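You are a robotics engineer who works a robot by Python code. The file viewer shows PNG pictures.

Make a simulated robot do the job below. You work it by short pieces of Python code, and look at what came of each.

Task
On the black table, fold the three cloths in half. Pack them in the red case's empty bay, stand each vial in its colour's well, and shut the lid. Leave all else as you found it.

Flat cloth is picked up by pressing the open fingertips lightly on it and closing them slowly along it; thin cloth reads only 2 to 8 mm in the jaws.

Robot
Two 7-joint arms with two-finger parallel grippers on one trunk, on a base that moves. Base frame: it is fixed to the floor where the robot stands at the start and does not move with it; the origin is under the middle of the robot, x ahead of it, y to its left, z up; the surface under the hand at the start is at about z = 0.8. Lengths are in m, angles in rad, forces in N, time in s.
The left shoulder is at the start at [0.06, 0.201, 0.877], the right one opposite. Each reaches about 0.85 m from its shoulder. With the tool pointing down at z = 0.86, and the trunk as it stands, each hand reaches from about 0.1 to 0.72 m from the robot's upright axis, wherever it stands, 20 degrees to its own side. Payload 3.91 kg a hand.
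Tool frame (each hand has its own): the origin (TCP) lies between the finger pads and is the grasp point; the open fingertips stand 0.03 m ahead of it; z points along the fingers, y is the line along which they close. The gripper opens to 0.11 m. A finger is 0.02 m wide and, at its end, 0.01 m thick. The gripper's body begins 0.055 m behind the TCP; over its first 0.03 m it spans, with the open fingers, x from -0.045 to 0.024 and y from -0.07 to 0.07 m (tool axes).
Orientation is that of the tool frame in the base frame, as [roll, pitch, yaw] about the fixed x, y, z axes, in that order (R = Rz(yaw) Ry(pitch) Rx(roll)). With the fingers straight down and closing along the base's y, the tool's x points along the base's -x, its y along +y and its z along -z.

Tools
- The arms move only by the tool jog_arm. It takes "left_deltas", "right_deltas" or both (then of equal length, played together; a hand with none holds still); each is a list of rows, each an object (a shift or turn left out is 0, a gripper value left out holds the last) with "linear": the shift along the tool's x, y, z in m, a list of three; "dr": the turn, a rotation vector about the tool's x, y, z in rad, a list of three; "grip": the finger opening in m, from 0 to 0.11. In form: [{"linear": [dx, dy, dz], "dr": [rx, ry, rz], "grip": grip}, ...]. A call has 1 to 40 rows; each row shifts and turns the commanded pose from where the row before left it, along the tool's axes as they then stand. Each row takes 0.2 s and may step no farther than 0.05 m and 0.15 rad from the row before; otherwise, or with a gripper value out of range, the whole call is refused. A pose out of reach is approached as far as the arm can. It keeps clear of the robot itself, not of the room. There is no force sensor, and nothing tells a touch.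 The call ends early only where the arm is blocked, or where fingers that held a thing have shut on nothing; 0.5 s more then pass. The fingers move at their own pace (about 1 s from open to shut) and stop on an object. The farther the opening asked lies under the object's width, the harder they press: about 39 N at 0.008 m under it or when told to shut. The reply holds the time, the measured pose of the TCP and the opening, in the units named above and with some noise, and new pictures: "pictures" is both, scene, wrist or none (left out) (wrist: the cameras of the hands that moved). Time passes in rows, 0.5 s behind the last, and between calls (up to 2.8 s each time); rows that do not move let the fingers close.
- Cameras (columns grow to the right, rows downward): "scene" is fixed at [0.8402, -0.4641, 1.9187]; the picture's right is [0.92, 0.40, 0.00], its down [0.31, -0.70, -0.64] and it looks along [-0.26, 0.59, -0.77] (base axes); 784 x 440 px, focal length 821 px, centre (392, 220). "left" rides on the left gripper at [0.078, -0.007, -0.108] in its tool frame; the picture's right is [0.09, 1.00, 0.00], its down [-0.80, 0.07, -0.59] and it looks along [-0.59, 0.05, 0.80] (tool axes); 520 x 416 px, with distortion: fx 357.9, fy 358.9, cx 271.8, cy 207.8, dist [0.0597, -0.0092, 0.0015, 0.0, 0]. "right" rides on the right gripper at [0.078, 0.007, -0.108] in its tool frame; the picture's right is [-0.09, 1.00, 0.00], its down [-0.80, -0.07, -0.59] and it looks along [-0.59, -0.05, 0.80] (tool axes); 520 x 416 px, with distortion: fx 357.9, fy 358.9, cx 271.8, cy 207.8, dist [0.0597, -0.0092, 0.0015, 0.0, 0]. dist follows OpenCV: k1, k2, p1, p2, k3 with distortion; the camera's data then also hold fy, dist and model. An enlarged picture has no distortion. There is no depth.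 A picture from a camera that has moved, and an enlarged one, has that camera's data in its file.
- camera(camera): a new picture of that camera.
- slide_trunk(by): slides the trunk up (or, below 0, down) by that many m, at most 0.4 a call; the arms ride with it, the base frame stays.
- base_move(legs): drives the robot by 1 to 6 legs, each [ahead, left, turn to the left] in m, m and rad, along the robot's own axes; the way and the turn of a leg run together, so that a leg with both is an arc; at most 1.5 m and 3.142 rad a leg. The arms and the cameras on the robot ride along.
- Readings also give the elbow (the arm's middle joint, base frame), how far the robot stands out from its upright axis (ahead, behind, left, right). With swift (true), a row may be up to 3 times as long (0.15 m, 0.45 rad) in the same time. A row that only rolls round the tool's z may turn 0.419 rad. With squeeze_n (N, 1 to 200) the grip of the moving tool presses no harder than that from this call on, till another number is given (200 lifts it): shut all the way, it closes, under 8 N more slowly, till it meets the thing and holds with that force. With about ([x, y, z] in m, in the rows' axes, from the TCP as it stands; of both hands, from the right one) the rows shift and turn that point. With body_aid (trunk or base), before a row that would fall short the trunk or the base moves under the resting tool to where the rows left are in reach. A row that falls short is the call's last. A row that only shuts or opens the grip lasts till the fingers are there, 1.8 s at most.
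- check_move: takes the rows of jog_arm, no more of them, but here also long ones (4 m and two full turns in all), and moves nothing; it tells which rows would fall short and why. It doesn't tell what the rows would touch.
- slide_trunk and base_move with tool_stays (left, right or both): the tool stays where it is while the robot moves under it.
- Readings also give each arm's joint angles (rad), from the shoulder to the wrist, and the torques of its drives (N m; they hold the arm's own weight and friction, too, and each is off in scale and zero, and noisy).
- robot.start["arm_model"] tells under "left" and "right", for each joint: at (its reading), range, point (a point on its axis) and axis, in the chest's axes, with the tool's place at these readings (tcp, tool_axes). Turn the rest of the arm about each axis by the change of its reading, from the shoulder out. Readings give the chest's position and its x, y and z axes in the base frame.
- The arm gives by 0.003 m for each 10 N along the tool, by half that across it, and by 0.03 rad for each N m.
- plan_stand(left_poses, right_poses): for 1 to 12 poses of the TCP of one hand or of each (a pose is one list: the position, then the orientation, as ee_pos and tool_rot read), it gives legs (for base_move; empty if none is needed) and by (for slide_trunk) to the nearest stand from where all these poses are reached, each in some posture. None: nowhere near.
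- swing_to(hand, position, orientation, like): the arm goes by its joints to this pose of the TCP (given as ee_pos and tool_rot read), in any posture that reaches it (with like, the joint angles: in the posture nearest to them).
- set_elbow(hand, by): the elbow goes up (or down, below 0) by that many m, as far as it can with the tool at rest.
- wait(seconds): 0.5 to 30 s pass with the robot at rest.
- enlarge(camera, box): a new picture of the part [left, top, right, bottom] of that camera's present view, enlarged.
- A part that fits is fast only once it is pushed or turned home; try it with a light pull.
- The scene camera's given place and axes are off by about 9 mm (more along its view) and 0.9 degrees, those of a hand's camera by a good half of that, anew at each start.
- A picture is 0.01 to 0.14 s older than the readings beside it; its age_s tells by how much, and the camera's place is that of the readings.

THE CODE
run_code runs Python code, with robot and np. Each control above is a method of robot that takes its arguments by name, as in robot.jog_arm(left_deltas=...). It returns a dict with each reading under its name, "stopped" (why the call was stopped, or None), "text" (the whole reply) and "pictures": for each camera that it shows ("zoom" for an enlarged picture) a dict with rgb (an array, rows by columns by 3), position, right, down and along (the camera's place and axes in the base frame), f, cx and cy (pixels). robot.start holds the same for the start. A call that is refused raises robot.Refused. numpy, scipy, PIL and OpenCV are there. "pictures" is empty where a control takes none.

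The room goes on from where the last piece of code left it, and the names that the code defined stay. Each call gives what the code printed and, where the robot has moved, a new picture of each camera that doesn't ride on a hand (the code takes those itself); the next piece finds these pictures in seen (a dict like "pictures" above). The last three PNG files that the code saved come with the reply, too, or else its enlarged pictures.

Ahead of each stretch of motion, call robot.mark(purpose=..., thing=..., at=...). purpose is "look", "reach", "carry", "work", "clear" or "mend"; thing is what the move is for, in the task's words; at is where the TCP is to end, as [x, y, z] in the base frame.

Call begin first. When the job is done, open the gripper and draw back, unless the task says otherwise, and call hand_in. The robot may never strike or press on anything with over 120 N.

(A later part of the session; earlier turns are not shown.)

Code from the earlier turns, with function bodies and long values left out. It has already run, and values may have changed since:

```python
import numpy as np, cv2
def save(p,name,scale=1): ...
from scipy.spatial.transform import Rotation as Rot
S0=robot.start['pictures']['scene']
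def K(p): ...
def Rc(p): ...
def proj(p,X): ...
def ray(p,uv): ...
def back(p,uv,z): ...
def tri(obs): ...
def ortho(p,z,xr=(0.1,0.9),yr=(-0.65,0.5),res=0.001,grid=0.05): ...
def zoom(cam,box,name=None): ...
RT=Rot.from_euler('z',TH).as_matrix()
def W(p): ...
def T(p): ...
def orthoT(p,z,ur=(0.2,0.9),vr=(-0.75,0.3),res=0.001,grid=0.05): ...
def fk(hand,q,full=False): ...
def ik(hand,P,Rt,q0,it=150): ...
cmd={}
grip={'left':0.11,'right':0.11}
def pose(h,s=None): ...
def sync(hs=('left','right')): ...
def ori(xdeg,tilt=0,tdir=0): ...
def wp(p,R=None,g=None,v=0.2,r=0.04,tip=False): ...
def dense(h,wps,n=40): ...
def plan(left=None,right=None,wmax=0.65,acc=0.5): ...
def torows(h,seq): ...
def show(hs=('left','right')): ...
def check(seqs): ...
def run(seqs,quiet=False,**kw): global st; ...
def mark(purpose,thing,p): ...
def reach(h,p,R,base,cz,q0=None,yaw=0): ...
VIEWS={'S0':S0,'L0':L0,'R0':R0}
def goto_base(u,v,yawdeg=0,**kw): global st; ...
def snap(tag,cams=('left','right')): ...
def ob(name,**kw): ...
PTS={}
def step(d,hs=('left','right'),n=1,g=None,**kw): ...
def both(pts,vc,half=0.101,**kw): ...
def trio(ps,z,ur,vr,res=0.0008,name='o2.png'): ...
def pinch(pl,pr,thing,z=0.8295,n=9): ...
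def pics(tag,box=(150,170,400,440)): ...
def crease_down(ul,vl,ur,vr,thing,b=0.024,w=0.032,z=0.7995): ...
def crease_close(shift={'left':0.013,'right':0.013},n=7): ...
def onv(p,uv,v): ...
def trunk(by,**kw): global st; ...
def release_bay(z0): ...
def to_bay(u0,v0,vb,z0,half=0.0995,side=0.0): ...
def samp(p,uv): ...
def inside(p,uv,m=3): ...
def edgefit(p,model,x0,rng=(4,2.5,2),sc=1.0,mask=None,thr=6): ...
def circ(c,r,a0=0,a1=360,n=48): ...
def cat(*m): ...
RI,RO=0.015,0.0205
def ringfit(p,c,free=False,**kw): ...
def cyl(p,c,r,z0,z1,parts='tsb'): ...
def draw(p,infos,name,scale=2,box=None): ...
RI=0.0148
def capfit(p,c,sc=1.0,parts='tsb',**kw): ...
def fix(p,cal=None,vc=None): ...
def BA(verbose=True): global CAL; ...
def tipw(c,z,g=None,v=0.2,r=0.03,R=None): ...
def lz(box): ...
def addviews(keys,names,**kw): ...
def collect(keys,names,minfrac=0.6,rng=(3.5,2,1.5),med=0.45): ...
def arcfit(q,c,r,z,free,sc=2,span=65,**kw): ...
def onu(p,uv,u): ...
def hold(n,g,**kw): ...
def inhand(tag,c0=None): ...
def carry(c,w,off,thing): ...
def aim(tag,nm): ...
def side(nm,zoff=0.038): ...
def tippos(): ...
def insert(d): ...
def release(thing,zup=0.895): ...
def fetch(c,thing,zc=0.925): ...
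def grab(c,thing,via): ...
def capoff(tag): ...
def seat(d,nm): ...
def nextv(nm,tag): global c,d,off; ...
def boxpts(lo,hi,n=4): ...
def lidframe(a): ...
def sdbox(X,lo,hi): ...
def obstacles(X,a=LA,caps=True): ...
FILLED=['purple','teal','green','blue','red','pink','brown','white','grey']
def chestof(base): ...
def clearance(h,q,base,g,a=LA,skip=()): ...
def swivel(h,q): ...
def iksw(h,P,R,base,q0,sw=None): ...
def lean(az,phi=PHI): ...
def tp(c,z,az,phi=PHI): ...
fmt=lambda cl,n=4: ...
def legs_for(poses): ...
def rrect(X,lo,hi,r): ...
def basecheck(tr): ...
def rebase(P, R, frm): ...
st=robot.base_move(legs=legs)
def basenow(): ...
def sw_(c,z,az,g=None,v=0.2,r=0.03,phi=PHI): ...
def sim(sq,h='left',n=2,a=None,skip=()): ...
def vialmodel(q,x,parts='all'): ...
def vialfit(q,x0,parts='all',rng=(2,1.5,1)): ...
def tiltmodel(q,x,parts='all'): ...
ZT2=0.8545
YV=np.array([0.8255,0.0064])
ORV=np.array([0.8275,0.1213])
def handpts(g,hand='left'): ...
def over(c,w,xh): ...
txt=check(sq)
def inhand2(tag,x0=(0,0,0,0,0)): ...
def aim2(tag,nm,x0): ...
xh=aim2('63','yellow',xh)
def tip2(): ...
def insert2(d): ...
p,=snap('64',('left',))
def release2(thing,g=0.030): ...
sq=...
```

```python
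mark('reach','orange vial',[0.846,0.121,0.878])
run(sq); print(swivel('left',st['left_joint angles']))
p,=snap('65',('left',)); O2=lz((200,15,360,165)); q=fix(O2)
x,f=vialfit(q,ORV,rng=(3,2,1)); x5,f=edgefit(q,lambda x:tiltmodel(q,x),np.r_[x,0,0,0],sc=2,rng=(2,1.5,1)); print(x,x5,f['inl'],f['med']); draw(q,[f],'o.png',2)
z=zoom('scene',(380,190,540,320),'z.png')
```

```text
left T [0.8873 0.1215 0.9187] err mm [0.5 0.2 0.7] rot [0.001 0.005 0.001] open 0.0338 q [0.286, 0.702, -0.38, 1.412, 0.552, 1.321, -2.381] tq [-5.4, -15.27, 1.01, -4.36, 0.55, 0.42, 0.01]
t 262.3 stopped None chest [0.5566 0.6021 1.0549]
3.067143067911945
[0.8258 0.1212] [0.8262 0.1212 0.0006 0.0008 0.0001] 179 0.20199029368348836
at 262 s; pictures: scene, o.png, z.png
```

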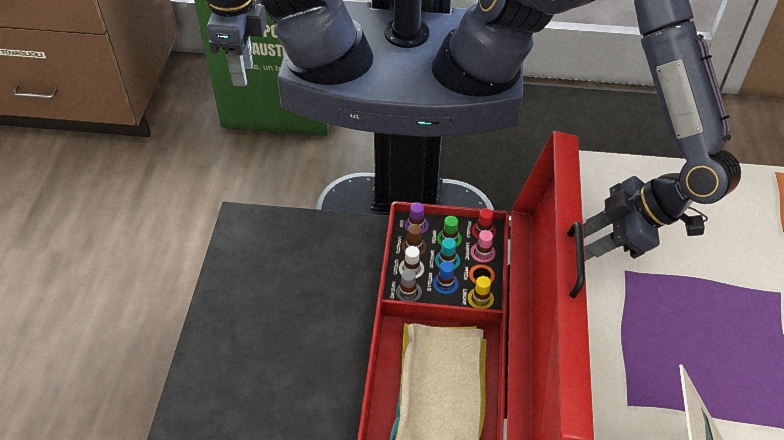

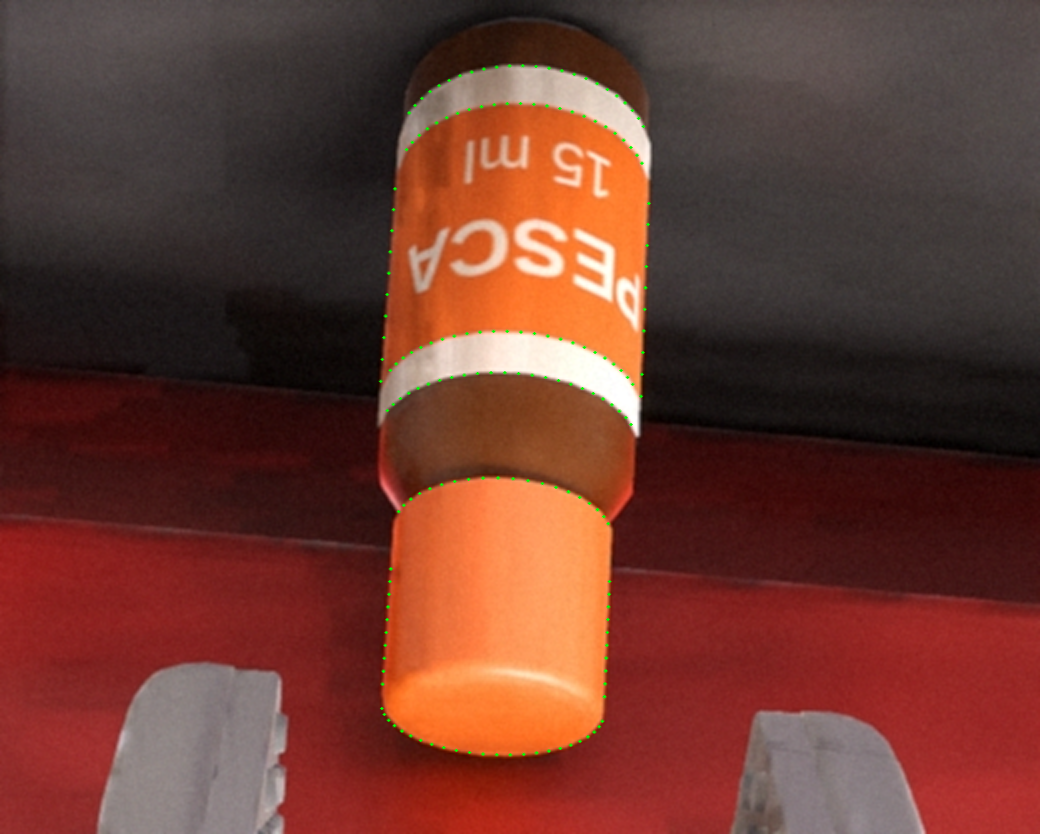

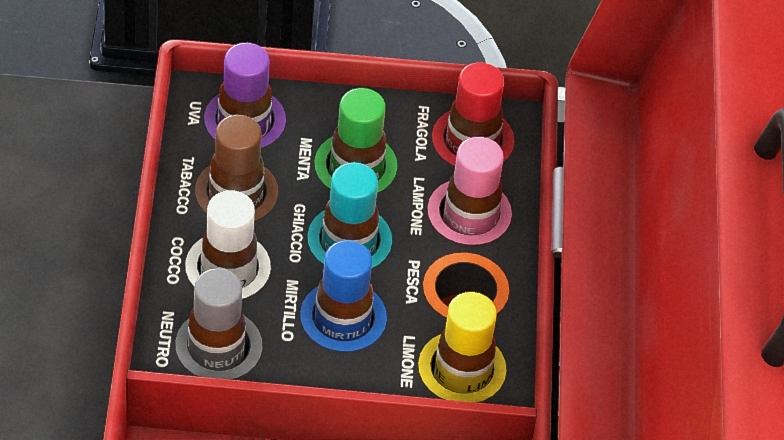

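```python
ORV=np.array([0.8248,0.1208])
sq=plan(left=[sw_(ORV+[0.010,0],ZT2+0.010,0,0.034,v=0.08,r=0.004),sw_(ORV,ZT2,0,0.034,v=0.03)]); sq['left']+=[(sq['left'][-1][0],sq['left'][-1][1],0.0)]
mark('reach','orange vial',T(sq['left'][-1][0]))
run(sq,squeeze_n=12); assert 0.019<st['left_opening']<0.023
xh,im=inhand2('66h'); save(im,'o0.png')
HELD=True
def over(c,w,xh):
    t=np.array(w[:2])-xh[:2]+[0.001,-0.001]
    return plan(left=[sw_(c+[0.016,0],ZT2+0.006,0,v=0.04,r=0.008),sw_([0.878,c[1]],0.93,0,v=0.15,r=0.04),sw_([0.903,0.11],1.118,15,v=0.2,r=0.04),sw_([0.835,0.10],1.148,62,r=0.03),sw_([0.755,0.10],1.135,122,r=0.03),sw_([t[0]-0.003,t[1]],1.0,175,r=0.04),sw_(t,0.955,180,v=0.15,r=0.01),sw_(t,ZT2+0.039,180,v=0.09)],wmax=0.72)
sq=over(ORV,PTS['w_orange'],xh); sim(sq,n=3)
```

```text
left T [0.8448 0.1216 0.878 ] err mm [0.7 0.8 0.5] rot [0.    0.005 0.   ] open 0.0208 q [0.258, 0.754, -0.335, 1.511, 0.588, 1.164, -2.402] tq [-5.58, -16.17, 0.91, -3.9, 0.54, 0.67, 0.01]
t 265.4 stopped None chest [0.5566 0.602  1.0549]
in hand mm [-1.4  0.2  0.8 -0.7 -1. ] 158 160 0.27
0 [0.832 0.121 0.857] [ 0.27  0.76 -0.34  1.49  0.58  1.18 -2.4 ] 0.0 4 [('hand-table', 0.003), ('hand-lid', 0.003), ('wrist-lid', 0.042)]
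3 [0.862 0.121 0.9  ] [ 0.28  0.69 -0.37  1.42  0.54  1.31 -2.36] 0.0001 4 [('hand-lid', 0.023), ('hand-table', 0.044), ('wrist-lid', 0.062)]
6 [0.887 0.117 1.002] [ 0.24  0.53 -0.41  1.33  0.53  1.49 -2.18] 0.0001 5 [('hand-lid', 0.026), ('hand-handle', 0.076), ('wrist-lid', 0.103)]
9 [0.891 0.11  1.113] [ 0.15  0.37 -0.44  1.21  0.53  1.6  -1.86] 0.0001 9 [('hand-lid', 0.03), ('hand-handle', 0.069), ('wrist-handle', 0.174)]
12 [0.864 0.104 1.134] [-0.06  0.16 -0.47  1.48  0.45  1.21 -1.42] 0.0 17 [('hand-lid', 0.038), ('hand-handle', 0.05), ('wrist-lid', 0.176)]
15 [0.83  0.099 1.145] [-0.27 -0.01 -0.4   1.7   0.07  0.83 -0.69] 0.0001 26 [('hand-lid', 0.042), ('hand-handle', 0.044), ('wrist-lid', 0.169)]
18 [0.798 0.097 1.142] [-0.37 -0.02 -0.21  1.82 -0.58  0.74  0.36] 0.0002 27 [('hand-lid', 0.039), ('hand-handle', 0.051), ('wrist-lid', 0.16)]
21 [0.768 0.099 1.135] [-0.51  0.12 -0.1   1.8  -0.96  1.01  1.17] 0.0002 23 [('hand-lid', 0.044), ('hand-handle', 0.07), ('wrist-lid', 0.169)]
24 [0.748 0.098 1.093] [-0.59  0.36 -0.12  1.72 -1.02  1.24  1.7 ] 0.0001 18 [('hand-lid', 0.048), ('hand-handle', 0.08), ('wrist-lid', 0.16)]
27 [0.735 0.098 1.031] [-0.6   0.63 -0.18  1.57 -0.91  1.39  2.07] 0.0001 13 [('hand-lid', 0.063), ('hand-handle', 0.092), ('hand-caps', 0.101)]
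30 [0.73  0.098 0.962] [-0.55  0.84 -0.22  1.46 -0.8   1.41  2.3 ] 0.0 9 [('hand-caps', 0.032), ('hand-lid', 0.054), ('hand-case', 0.058)]
33 [0.73  0.098 0.908] [-0.52  0.94 -0.22  1.48 -0.81  1.31  2.38] 0.0 8 [('hand-case', 0.003), ('hand-caps', 0.02), ('hand-lid', 0.023)]
34 [0.73  0.098 0.894] [-0.51  0.97 -0.23  1.49 -0.81  1.29  2.4 ] 0.0 8 [('hand-case', -0.011), ('hand-caps', 0.012), ('hand-lid', 0.027)]
35 every row is in reach
at 265 s; pictures: scene, o0.png
```

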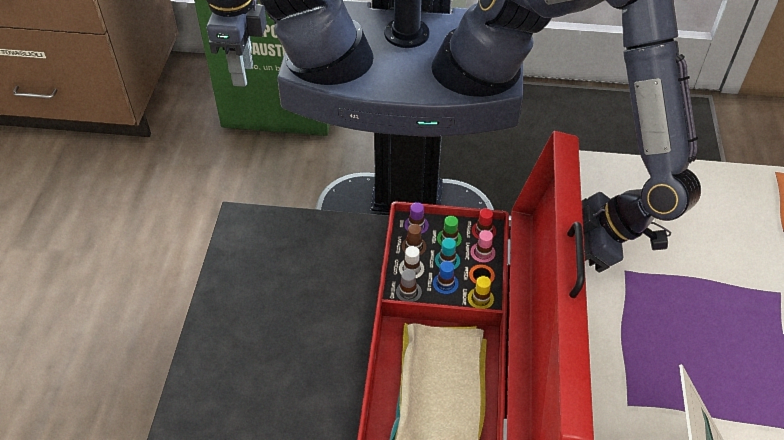

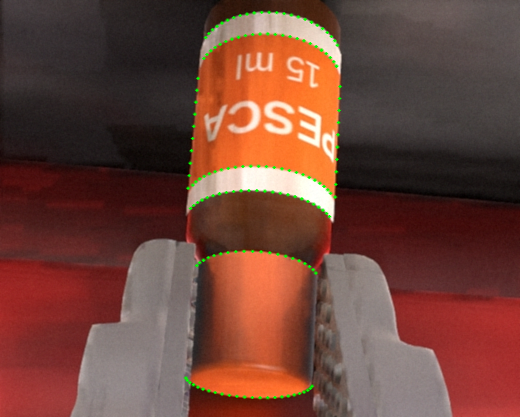

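```python
mark('carry','orange vial',T(sq['left'][-1][0])-[0,0,0.034]); run(sq)
xh=aim2('67','orange',xh)
```

```text
left T [0.7108 0.0981 0.9165] err mm [-0.2  0.4  0. ] rot [ 0.001 -0.002 -0.006] open 0.0209 q [-0.522, 0.963, -0.239, 1.497, -0.806, 1.279, 2.398] tq [-5.94, -16.39, 0.32, -4.51, -0.51, 0.47, -0.04]
t 272.8 stopped None chest [0.5556 0.6019 1.0558]
in hand mm [-1.8  0.1  0.2 -0.4 -0.1] 154 160 0.24
hand: ring [0.7289 0.0983] 53 band [0.7283 0.0982 0.8455] to go [0.5 0.1]
scene: ring [0.728  0.0988] band [0.7282 0.0982] 72 80 to go [-0.2  0.6]
at 273 s; pictures: scene, o.png, o2.png
```

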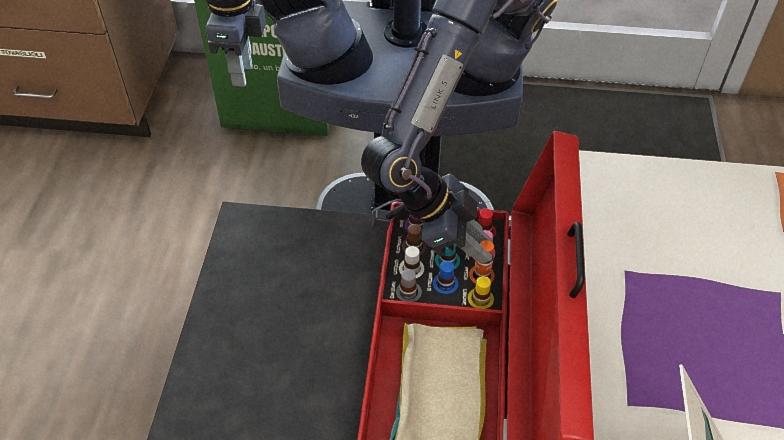

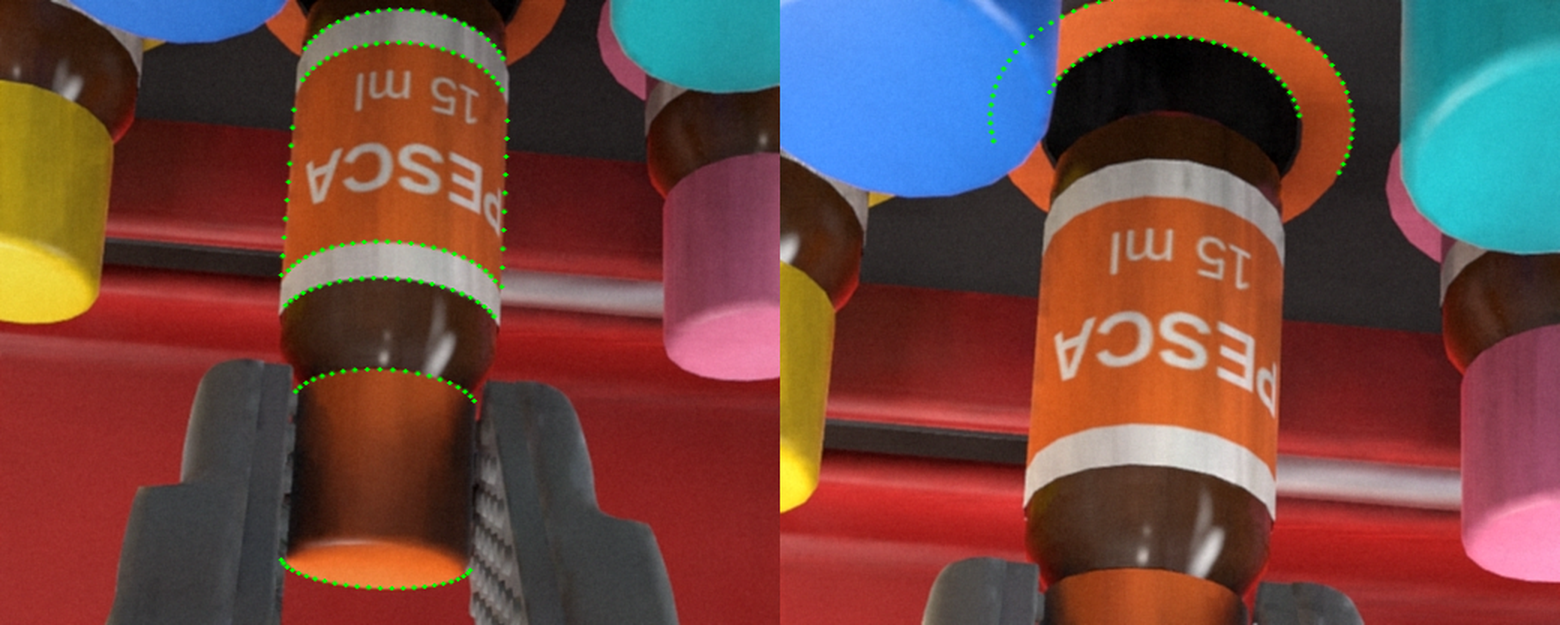

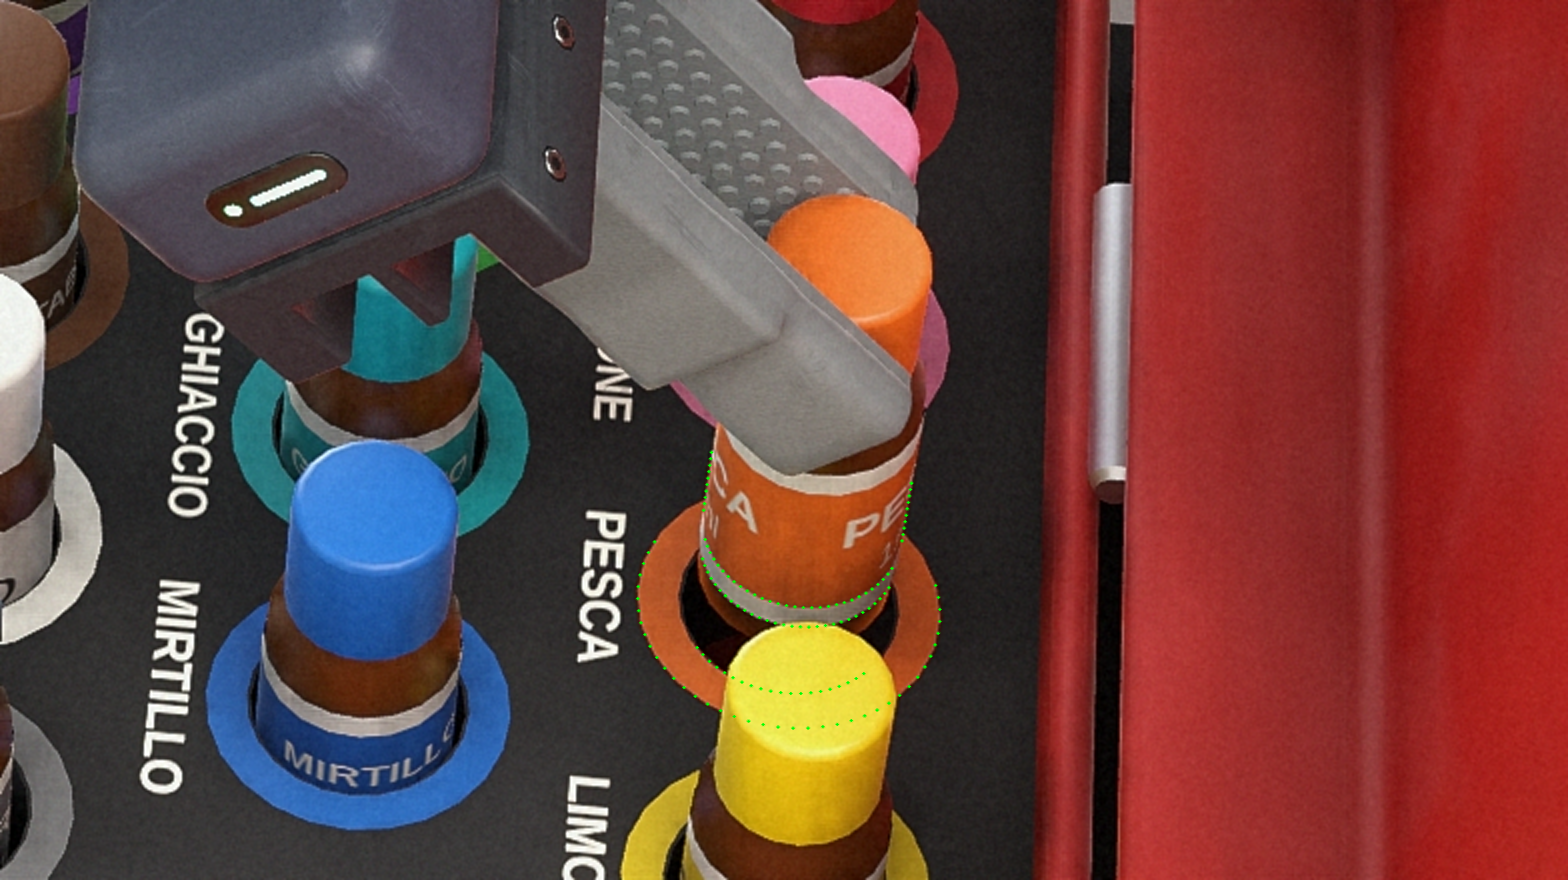

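```python
t=tip2()[:2]+[0,0.0003]
run(plan(left=[sw_(t,ZT2+0.028,180,v=0.03,r=0),sw_(t,ZT2+0.005,180,v=0.05)]))
p,=snap('68',('left',)); save(p,'o.png',2)
e=T(pose('left')[0]-cmd['left'][0]); assert abs(e[2])<0.003 and st['stopped'] is None
HELD=False; FILLED.append('orange')
release2('orange vial',0.029)
Zh=zoom('scene',(545,205,615,310),'z.png'); Zhf=fix(Zh)
```

```text
left T [0.7104 0.0981 0.8849] err mm [-0.6  0.1  2.4] rot [ 0.001 -0.002 -0.006] open 0.0209 q [-0.496, 1.026, -0.229, 1.496, -0.827, 1.232, 2.445] tq [-6.29, -14.32, 0.57, -3.85, -0.13, -0.14, 0.06]
t 274.1 stopped None chest [0.5555 0.6022 1.0554]
at 276 s; pictures: scene, o.png, z.png
```

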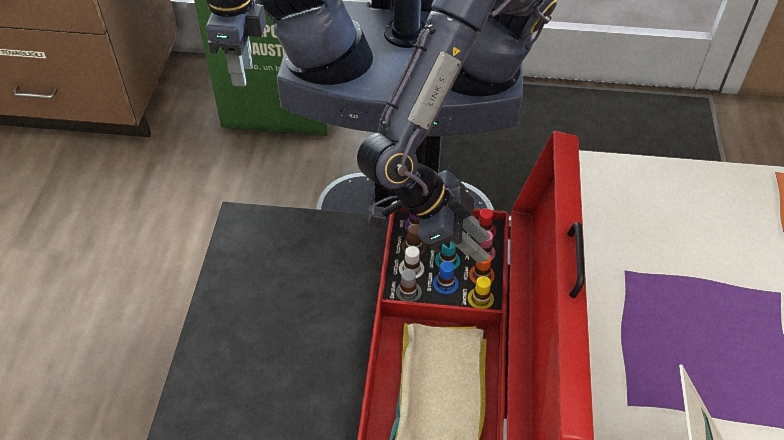

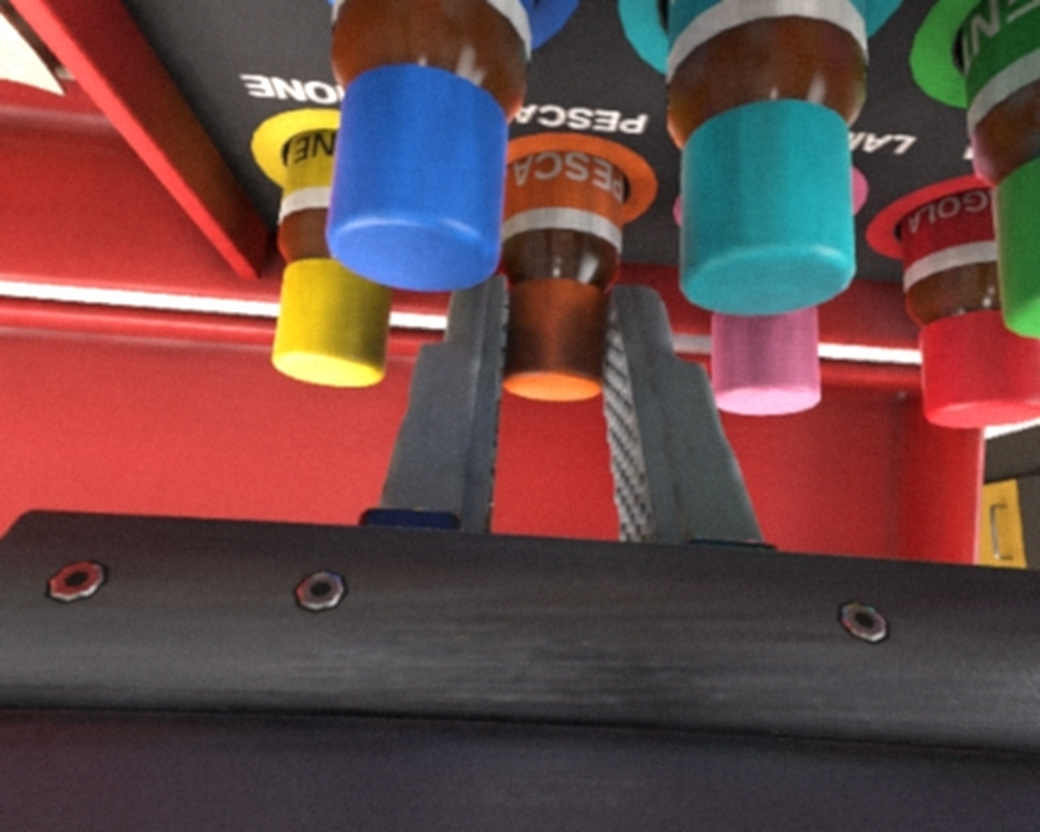

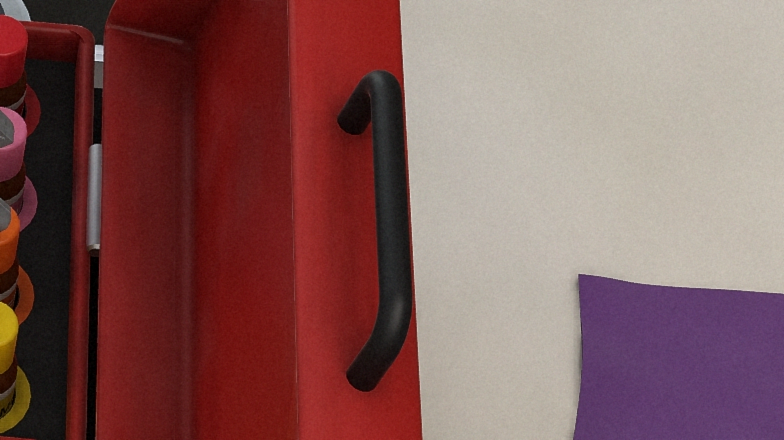

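```python
z=zoom('scene',(350,290,540,440),'z.png')
HG=np.array([0.7688,0,0.851]); LA=np.radians(102.2); F=lidframe(LA)
def onplane(p,uv,n,d):
    o=T(p['position']); r=T(ray(p,uv)[0]); return o+r*(d-(o-HG)@n)/(r@n)
for rho in (0.198,0.202):
    b=[(onplane(Zhf,uv,F[:,0],rho)-HG)@F for uv in ((351,121),(362,377))]; print('bases',rho,b,(b[0][1]+b[1][1])/2)
for rho in (0.222,0.228,0.234):
    b=[(onplane(Zhf,uv,F[:,0],rho)-HG)@F for uv in ((386,105),(395,290))]; print('bar',rho,b,(b[0][1]+b[1][1])/2)
print('bar dia',31/Zhf['f']*((W([0.836,-0.02,1.07])-Zhf['position'])@Zhf['along']))
BAR=np.array([0.228,-0.0245,0.019]); PSI=30
def lidpose(a,th,back_=0.0,bar=None,depth=0.013):
    R=RT@Rot.from_euler('y',-th,degrees=True).as_matrix()@RT.T@lean(90,PSI)
    B=W(HG+lidframe(np.radians(a))@(BAR if bar is None else bar))
    return B-R[:,2]*(0.03-depth+back_),R
def theta(a): return -10+(102.2-a)/102.2*72
q=np.array([0.1,0.5,0,1.3,0,1.3,0]); b=basenow()
for a in (102.2,90,70,50,30,15,0):
    P,R=lidpose(a,theta(a)); q,e=iksw('left',P,R,b,q,15 if a>100 else None); print(a,T(P),T(R[:,2]),np.round(q,2),round(e,4),round(swivel('left',q)),fmt(clearance('left',q,b,0.03 if a in (0,102.2) else 0.011,np.radians(a),('hand-handle',)),3))
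```

```text
bases 0.198 [array([0.198 , 0.0264, 0.0213]), array([ 0.198 , -0.0744,  0.0208])] -0.024016285577795782
bases 0.202 [array([0.202 , 0.0229, 0.0196]), array([ 0.202 , -0.0775,  0.019 ])] -0.027305870715705893
bar 0.222 [array([0.222 , 0.015 , 0.0229]), array([ 0.222 , -0.0577,  0.0224])] -0.021365971468000122
bar 0.228 [array([0.228 , 0.0096, 0.0202]), array([ 0.228 , -0.0625,  0.0197])] -0.026470775936561886
bar 0.234 [array([0.234 , 0.0042, 0.0175]), array([ 0.234 , -0.0674,  0.017 ])] -0.03157558040512365
bar dia 0.00956524547282424
102.2 [ 0.8381 -0.016   1.0843] [-0.1504 -0.5    -0.8529] [-0.07  0.48 -0.23  1.33  0.01  0.8  -0.16] 0.0 15 [('hand-lid', 0.009), ('wrist-handle', 0.057), ('hand-card', 0.09)]
90 [ 0.7882 -0.016   1.0937] [-0.0212 -0.5    -0.8658] [-0.31  0.5  -0.34  1.36 -0.21  0.79  0.07] 0.0 12 [('hand-lid', 0.009), ('wrist-handle', 0.057), ('wrist-lid', 0.095)]
70 [ 0.7054 -0.016   1.0861] [ 0.1902 -0.5    -0.8449] [-0.62  0.65 -0.49  1.36 -0.47  0.84  0.39] 0.0 3 [('hand-lid', 0.008), ('wrist-handle', 0.057), ('wrist-lid', 0.094)]
50 [ 0.6302 -0.016   1.051 ] [ 0.3901 -0.5    -0.7732] [-0.81  0.89 -0.57  1.28 -0.61  0.94  0.58] 0.0001 -7 [('hand-lid', 0.007), ('wrist-handle', 0.056), ('wrist-lid', 0.092)]
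30 [ 0.5712 -0.016   0.9926] [ 0.5666 -0.5    -0.6549] [-0.88  1.18 -0.61  1.13 -0.67  1.07  0.69] 0.0002 -16 [('hand-lid', 0.005), ('wrist-handle', 0.055), ('hand-caps', 0.083)]
15 [ 0.542  -0.016   0.9375] [ 0.6771 -0.5    -0.5399] [-0.89  1.42 -0.63  0.97 -0.7   1.19  0.72] 0.0001 -21 [('hand-lid', 0.005), ('wrist-handle', 0.055), ('hand-case', 0.057)]
0 [ 0.5278 -0.016   0.8769] [ 0.7647 -0.5    -0.4066] [-0.85  1.66 -0.66  0.76 -0.74  1.32  0.72] 0.0 -25 [('hand-lid', -0.0), ('hand-case', 0.019), ('hand-table', 0.032)]
at 276 s; pictures: z.png
```

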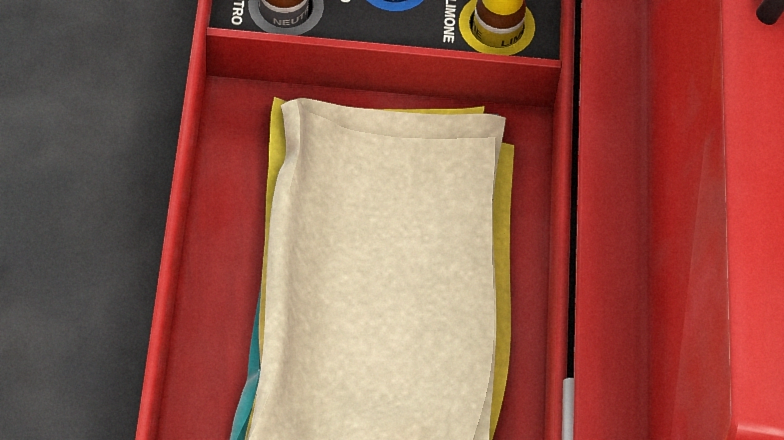

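```python
BAR=np.array([0.226,-0.0245,0.0205])
def theta(a): return -10+(102.2-a)/102.2*76
P0,R0_=lidpose(102.2,theta(102.2),0.045,depth=0.011)
sq=plan(left=[sw_([0.722,0.08],0.99,165,0.035,r=0.04,phi=38),sw_([0.76,0.04],1.11,125,0.04,r=0.04,phi=32),dict(P=P0,R=R0_,g=0.04,v=0.15,r=0)],wmax=0.7)
sim(sq,n=2)
```

```text
0 [0.724 0.095 0.916] [-0.53  0.92 -0.22  1.49 -0.82  1.31  2.35] 0.0 8 [('hand-caps', 0.034), ('hand-case', 0.06), ('hand-lid', 0.073)]
2 [0.725 0.08  0.985] [-0.55  0.76 -0.19  1.51 -0.88  1.32  2.13] 0.0001 11 [('hand-lid', 0.088), ('hand-caps', 0.103), ('hand-handle', 0.11)]
4 [0.736 0.065 1.032] [-0.52  0.6  -0.14  1.55 -0.93  1.26  1.85] 0.0001 15 [('hand-lid', 0.054), ('hand-handle', 0.08), ('wrist-lid', 0.136)]
6 [0.75  0.05  1.077] [-0.45  0.47 -0.08  1.54 -0.92  1.18  1.5 ] 0.0002 19 [('hand-lid', 0.049), ('hand-handle', 0.059), ('wrist-lid', 0.146)]
8 [0.771 0.034 1.103] [-0.31  0.38 -0.02  1.51 -0.82  1.07  1.12] 0.0 22 [('hand-handle', 0.039), ('hand-lid', 0.052), ('wrist-handle', 0.139)]
10 [0.802 0.015 1.103] [-0.1   0.33  0.05  1.48 -0.61  0.91  0.65] 0.0 24 [('hand-handle', 0.013), ('hand-lid', 0.048), ('wrist-handle', 0.112)]
12 [ 0.834 -0.003  1.098] [ 0.15  0.36  0.16  1.38 -0.32  0.88  0.13] 0.0 27 [('hand-handle', 0.011), ('hand-lid', 0.048), ('wrist-handle', 0.098)]
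13 [ 0.842 -0.008  1.097] [ 0.21  0.38  0.19  1.34 -0.25  0.9   0.01] 0.0001 28 [('hand-handle', 0.016), ('hand-lid', 0.048), ('wrist-handle', 0.098)]
14 every row is in reach
at 276 s; pictures: scene
```

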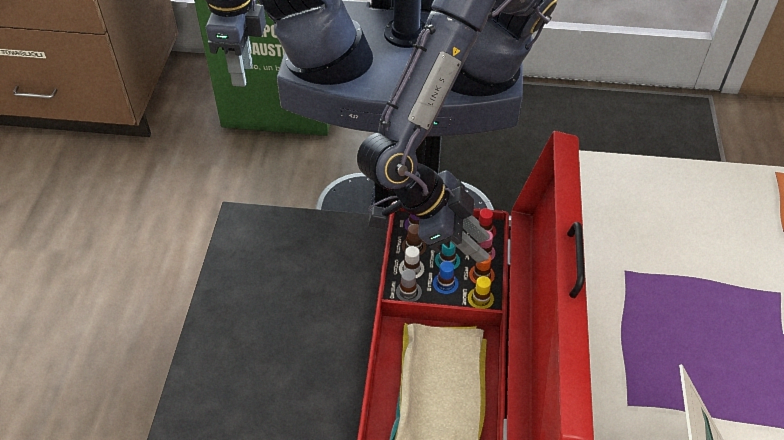

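```python
sq=plan(left=[sw_([0.722,0.08],0.99,165,0.035,r=0.04,phi=38),sw_([0.765,0.04],1.128,122,0.04,r=0.04,phi=32),dict(P=P0,R=R0_,g=0.04,v=0.15,r=0)],wmax=0.7)
txt=check(sq); assert 'every row' in txt
mark('reach','lid',T(lidpose(102.2,theta(102.2),0,depth=0.011)[0])); run(sq)
p,=snap('70',('left',)); q=fix(p)
LP=lambda pts,a=102.2:W(HG+np.array(pts)@lidframe(np.radians(a)).T)
bar=[[BAR[0],v,BAR[2]] for v in np.linspace(-0.062,0.013,12)]; wall=[[0.199,v,n] for v in np.linspace(-0.27,0.22,50) for n in (0.0,0.04)]+[[0.199,0.0255,0.0205],[0.199,-0.0745,0.0205]]
draw(q,[proj(q,LP(bar+wall))],'o.png',2.5)
```

```text
left T [0.8475 0.0073 1.122 ] err mm [ 1.3 -0.2 -0.1] rot [-0.002 -0.     0.003] open 0.0389 q [0.195, 0.372, 0.168, 1.347, -0.243, 0.895, 0.007] tq [-5.31, -13.34, 2.85, -6.36, 0.13, -0.61, 0.04]
t 279.7 stopped None chest [0.5564 0.6023 1.0552]
at 280 s; pictures: scene, o.png
```

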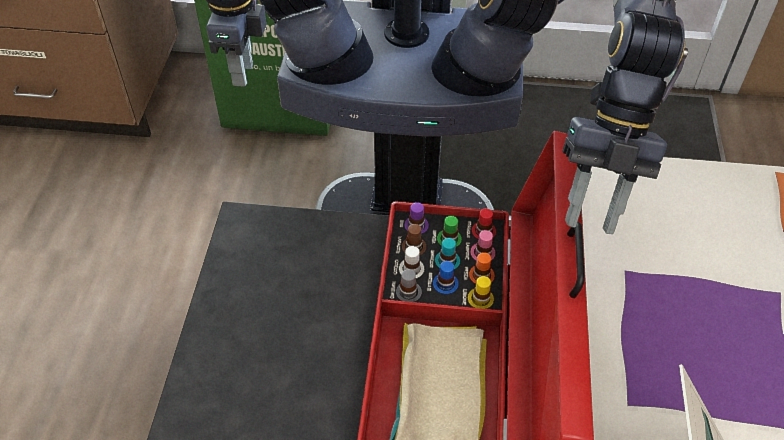

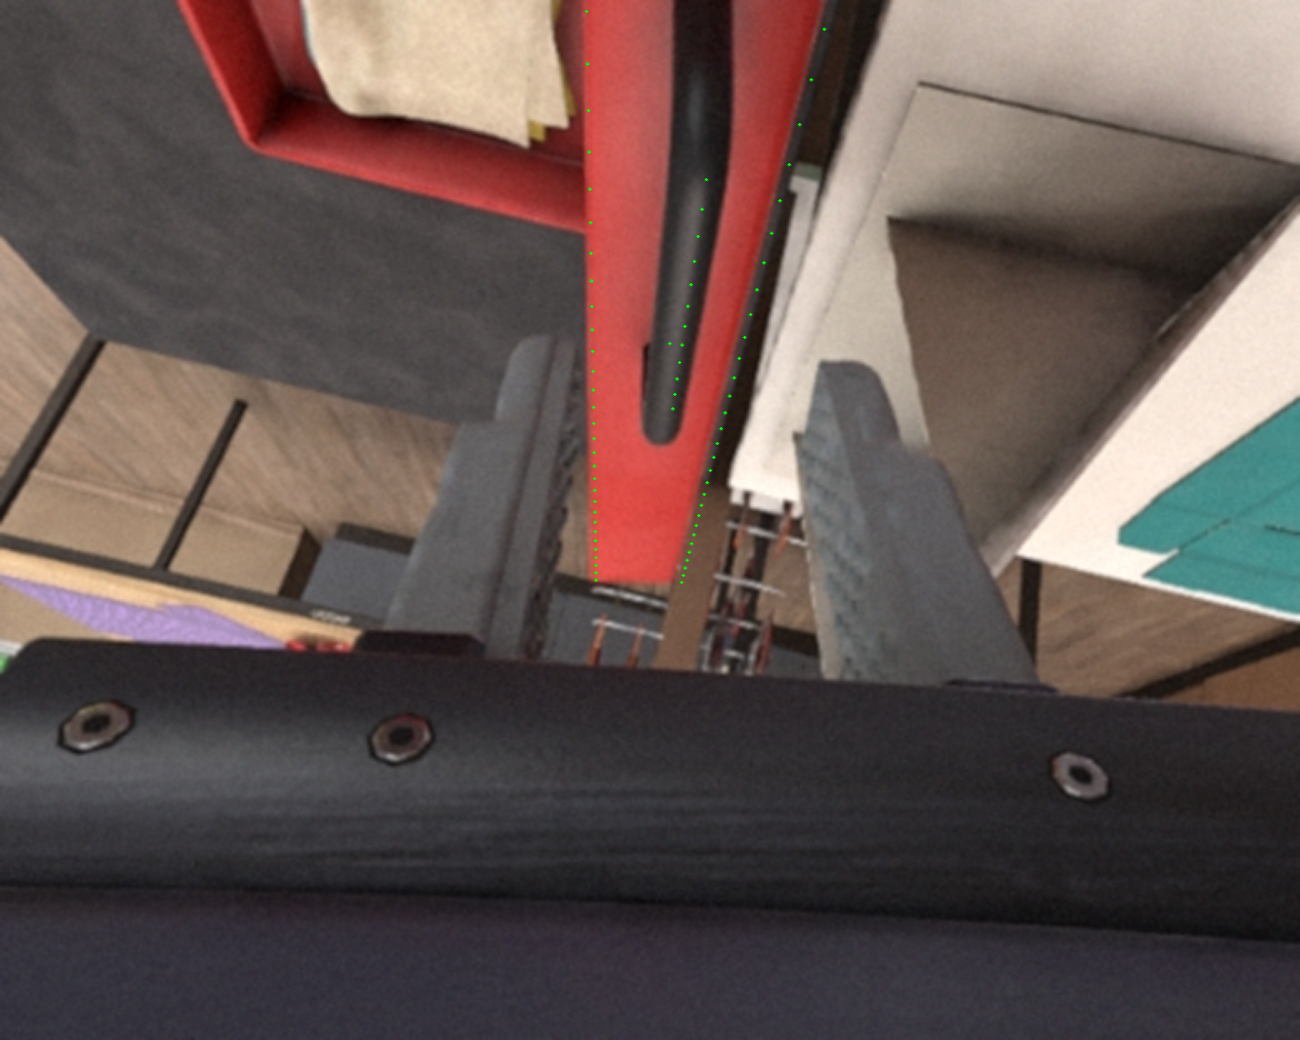

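```python
o=(T(q['position'])-HG)@F; r=T(ray(q,(661/2.5,445/2.5))[0])@F; print(o,r)
for rb in (0.008,0.012,0.016):
    n=np.array([-r[1],r[0]])/np.hypot(r[0],r[1]); n*=np.sign(n[0]); vc_=-0.0745+rb
    print(rb,'rho',rb+(o[:2]@n-(rb+0.005)-vc_*n[1])/n[0])
Hz=lz((230,40,330,190)); h=fix(Hz); save(Hz,'o.png',2)
g=cv2.GaussianBlur(Hz['rgb'].astype(np.float32),(0,0),1); red=g[...,0]-g[...,2]
for row in (150,200,250,290):
    k=np.where(red[row]<45)[0]; segs=np.split(k,np.where(np.diff(k)>1)[0]+1); s=[s for s in segs if 25<len(s)<90 and s[0]>100][0]
    a,b=T(ray(h,(s[0],row+0.5))[0])@F,T(ray(h,(s[-1]+1,row+0.5))[0])@F
    aa,ab=np.arctan2(a[2],-a[0]),np.arctan2(b[2],-b[0]); D=0.005/np.sin(abs(ab-aa)/2); m=(aa+ab)/2
    print(row,'rho',o[0]-D*np.cos(m),'n',o[2]+D*np.sin(m))
```

```text
[0.3349 0.1272 0.007 ] [-0.4628 -0.885   0.0504]
0.008 rho 0.22689786368776033
0.012 rho 0.22847579832198925
0.016 rho 0.23005373295621817
150 rho 0.22520332624204997 n 0.018946439739387373
200 rho 0.2237978935027574 n 0.018965540976922608
250 rho 0.2242006316118679 n 0.018859414105688983
290 rho 0.23485391602284303 n 0.017048669570522777
at 280 s; pictures: o.png
```

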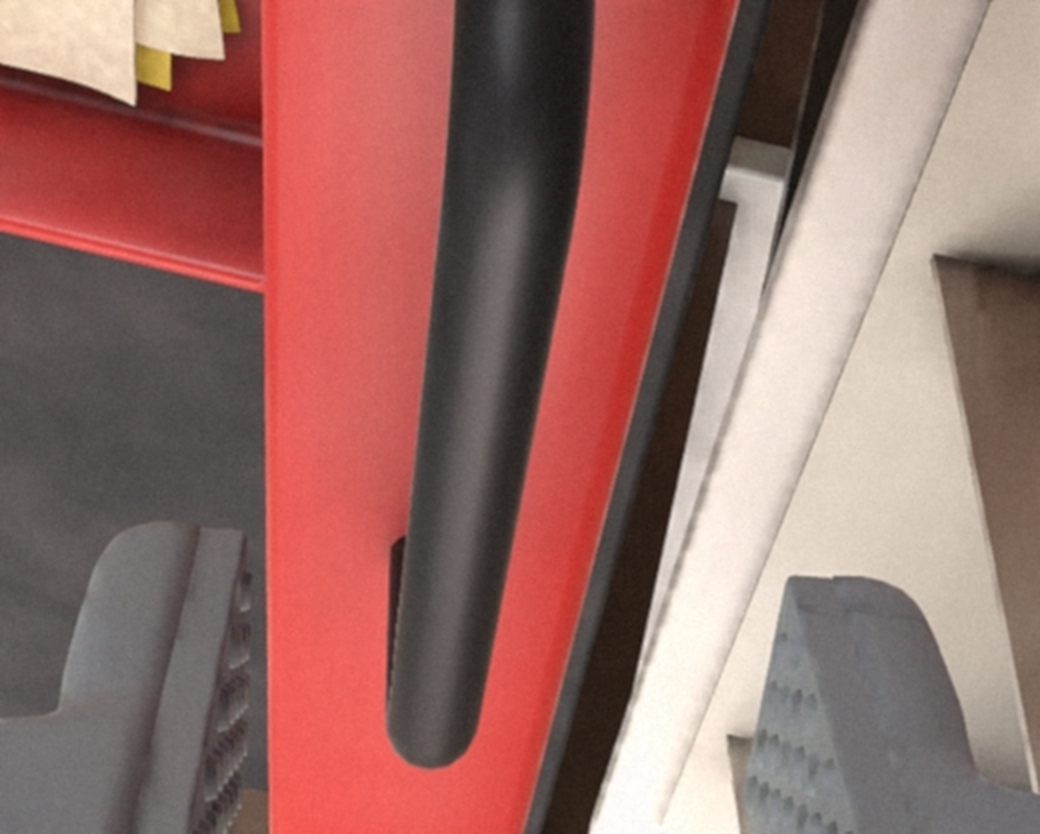

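```python
BAR=np.array([0.227,-0.0245,0.0185])
P1,R1_=lidpose(102.2,theta(102.2),0,depth=0.012); P1=P1-W([0.001,0,0])
sq=plan(left=[dict(P=P1,R=R1_,g=0.028,v=0.08,r=0)]); sq['left']+=[(P1,R1_,0.0)]
mark('reach','lid',T(P1)); run(sq,squeeze_n=14)
p,=snap('71',('left',)); save(p,'o.png',2)
angs=list(np.arange(99,5,-3.0))+[4,2,0.7,-0.4]
def lw(a,v): 
    P,R=lidpose(a,theta(a),0,depth=0.012); return dict(P=P-W([0.001,0,0])*max(0,(a-60)/42),R=R,g=None,v=v,r=0)
sq=plan(left=[lw(a,0.11 if a>14 else 0.06 if a>5 else 0.025) for a in angs],acc=0.25)
aa=[np.arctan2(*(lambda d:(d[2],-d[0]))(T(P+R[:,2]*0.018)-HG))-np.arctan2(BAR[2],BAR[0]) for P,R,g in sq['left']]
sim(sq,n=3,a=aa,skip=('hand-handle',))
```

```text
left T [ 0.8378 -0.0155  1.0844] err mm [1.3 0.  0.1] rot [-0.     0.001 -0.003] open 0.0097 q [0.188, 0.464, 0.155, 1.339, -0.257, 0.817, 0.014] tq [-4.89, -13.19, 2.91, -5.86, 0.17, -0.42, 0.03]
t 282.7 stopped None chest [0.5564 0.6023 1.0552]
0 [ 0.824 -0.03   1.061] [ 0.14  0.47  0.13  1.34 -0.3   0.81  0.06] 0.0 26 [('hand-lid', 0.009), ('wrist-handle', 0.057), ('wrist-lid', 0.095)]
3 [ 0.769 -0.031  1.068] [-0.14  0.5   0.01  1.37 -0.58  0.85  0.34] 0.0001 22 [('hand-lid', 0.009), ('wrist-handle', 0.057), ('wrist-lid', 0.095)]
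6 [ 0.711 -0.03   1.06 ] [-0.38  0.61 -0.08  1.35 -0.8   0.95  0.57] 0.0001 18 [('hand-lid', 0.007), ('wrist-handle', 0.057), ('wrist-lid', 0.094)]
9 [ 0.657 -0.031  1.037] [-0.55  0.78 -0.15  1.29 -0.94  1.07  0.72] 0.0001 13 [('hand-lid', 0.006), ('wrist-handle', 0.056), ('wrist-lid', 0.093)]
12 [ 0.611 -0.031  1.001] [-0.66  0.99 -0.2   1.19 -1.02  1.18  0.8 ] 0.0001 8 [('hand-lid', 0.005), ('wrist-handle', 0.055), ('wrist-lid', 0.092)]
15 [ 0.577 -0.031  0.953] [-0.72  1.23 -0.24  1.04 -1.07  1.3   0.83] 0.0001 3 [('hand-lid', 0.004), ('wrist-handle', 0.055), ('hand-caps', 0.073)]
18 [ 0.56  -0.03   0.911] [-0.74  1.43 -0.27  0.9  -1.11  1.39  0.82] 0.0001 0 [('hand-lid', 0.003), ('hand-case', 0.044), ('wrist-handle', 0.055)]
21 [ 0.554 -0.03   0.886] [-0.74  1.55 -0.29  0.8  -1.12  1.44  0.8 ] 0.0001 -2 [('hand-lid', 0.003), ('hand-case', 0.024), ('hand-table', 0.053)]
24 [ 0.552 -0.031  0.872] [-0.74  1.61 -0.31  0.74 -1.13  1.47  0.78] 0.0001 -3 [('hand-lid', 0.002), ('hand-case', 0.018), ('hand-table', 0.035)]
26 [ 0.551 -0.03   0.864] [-0.73  1.65 -0.31  0.7  -1.14  1.49  0.77] 0.0001 -3 [('hand-lid', 0.002), ('hand-case', 0.016), ('hand-table', 0.024)]
27 every row is in reach
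at 283 s; pictures: scene, o.png
```

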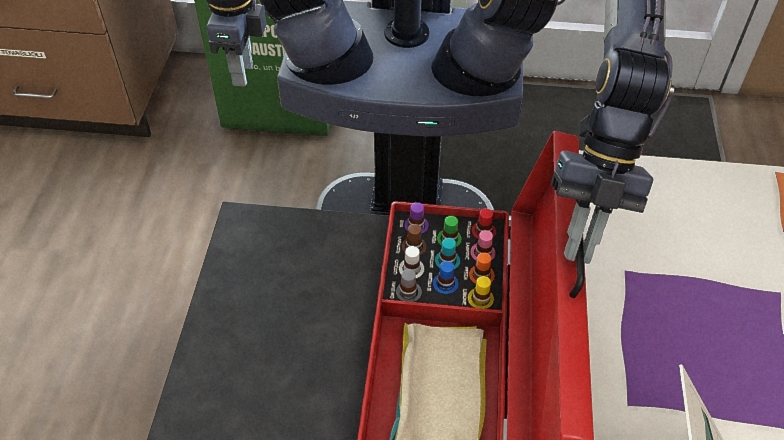

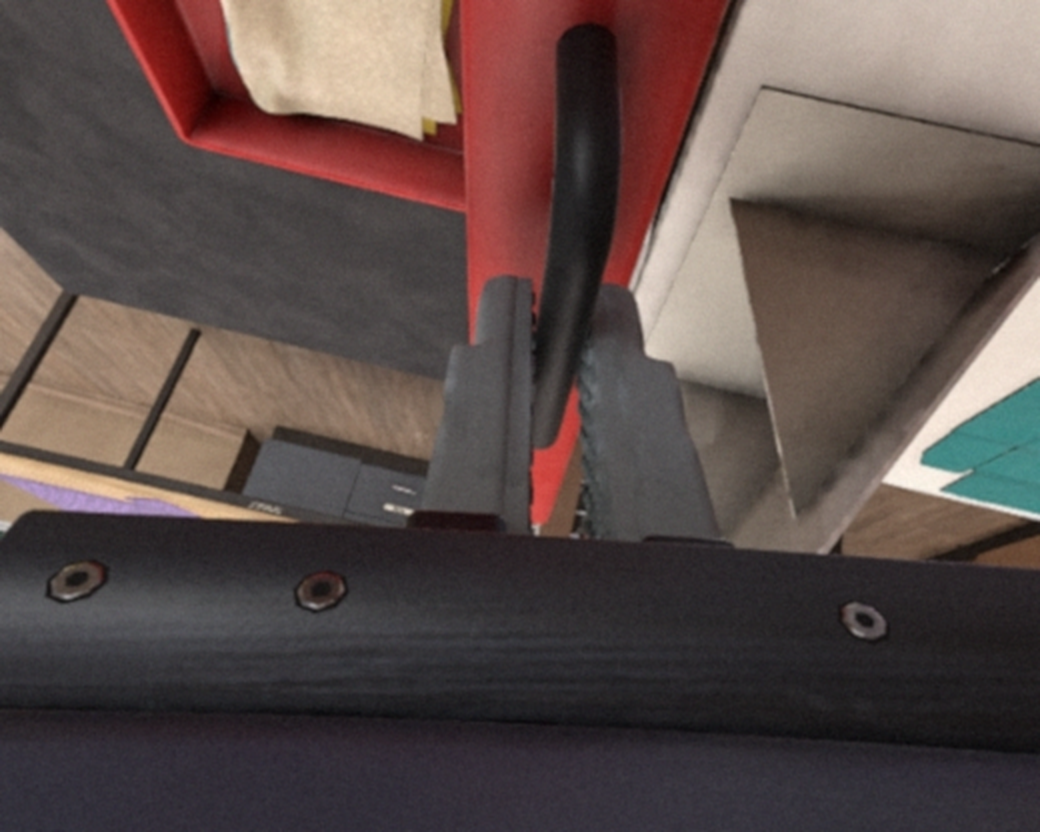

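```python
mark('work','lid',T(sq['left'][-1][0])); run(sq)
p,=snap('72',('left',)); save(p,'o.png',2)
Ze=zoom('scene',(300,170,560,440),'z.png')
```

```text
left T [ 0.5259 -0.0134  0.8751] err mm [-1.5  2.1  0.9] rot [ 0.    -0.     0.001] open 0.0098 q [-0.738, 1.642, -0.316, 0.717, -1.136, 1.491, 0.778] tq [-4.61, -20.31, -1.68, -5.31, -1.02, -0.07, -0.09]
t 288.5 stopped None chest [0.5549 0.6026 1.0553]
at 289 s; pictures: scene, o.png, z.png
```

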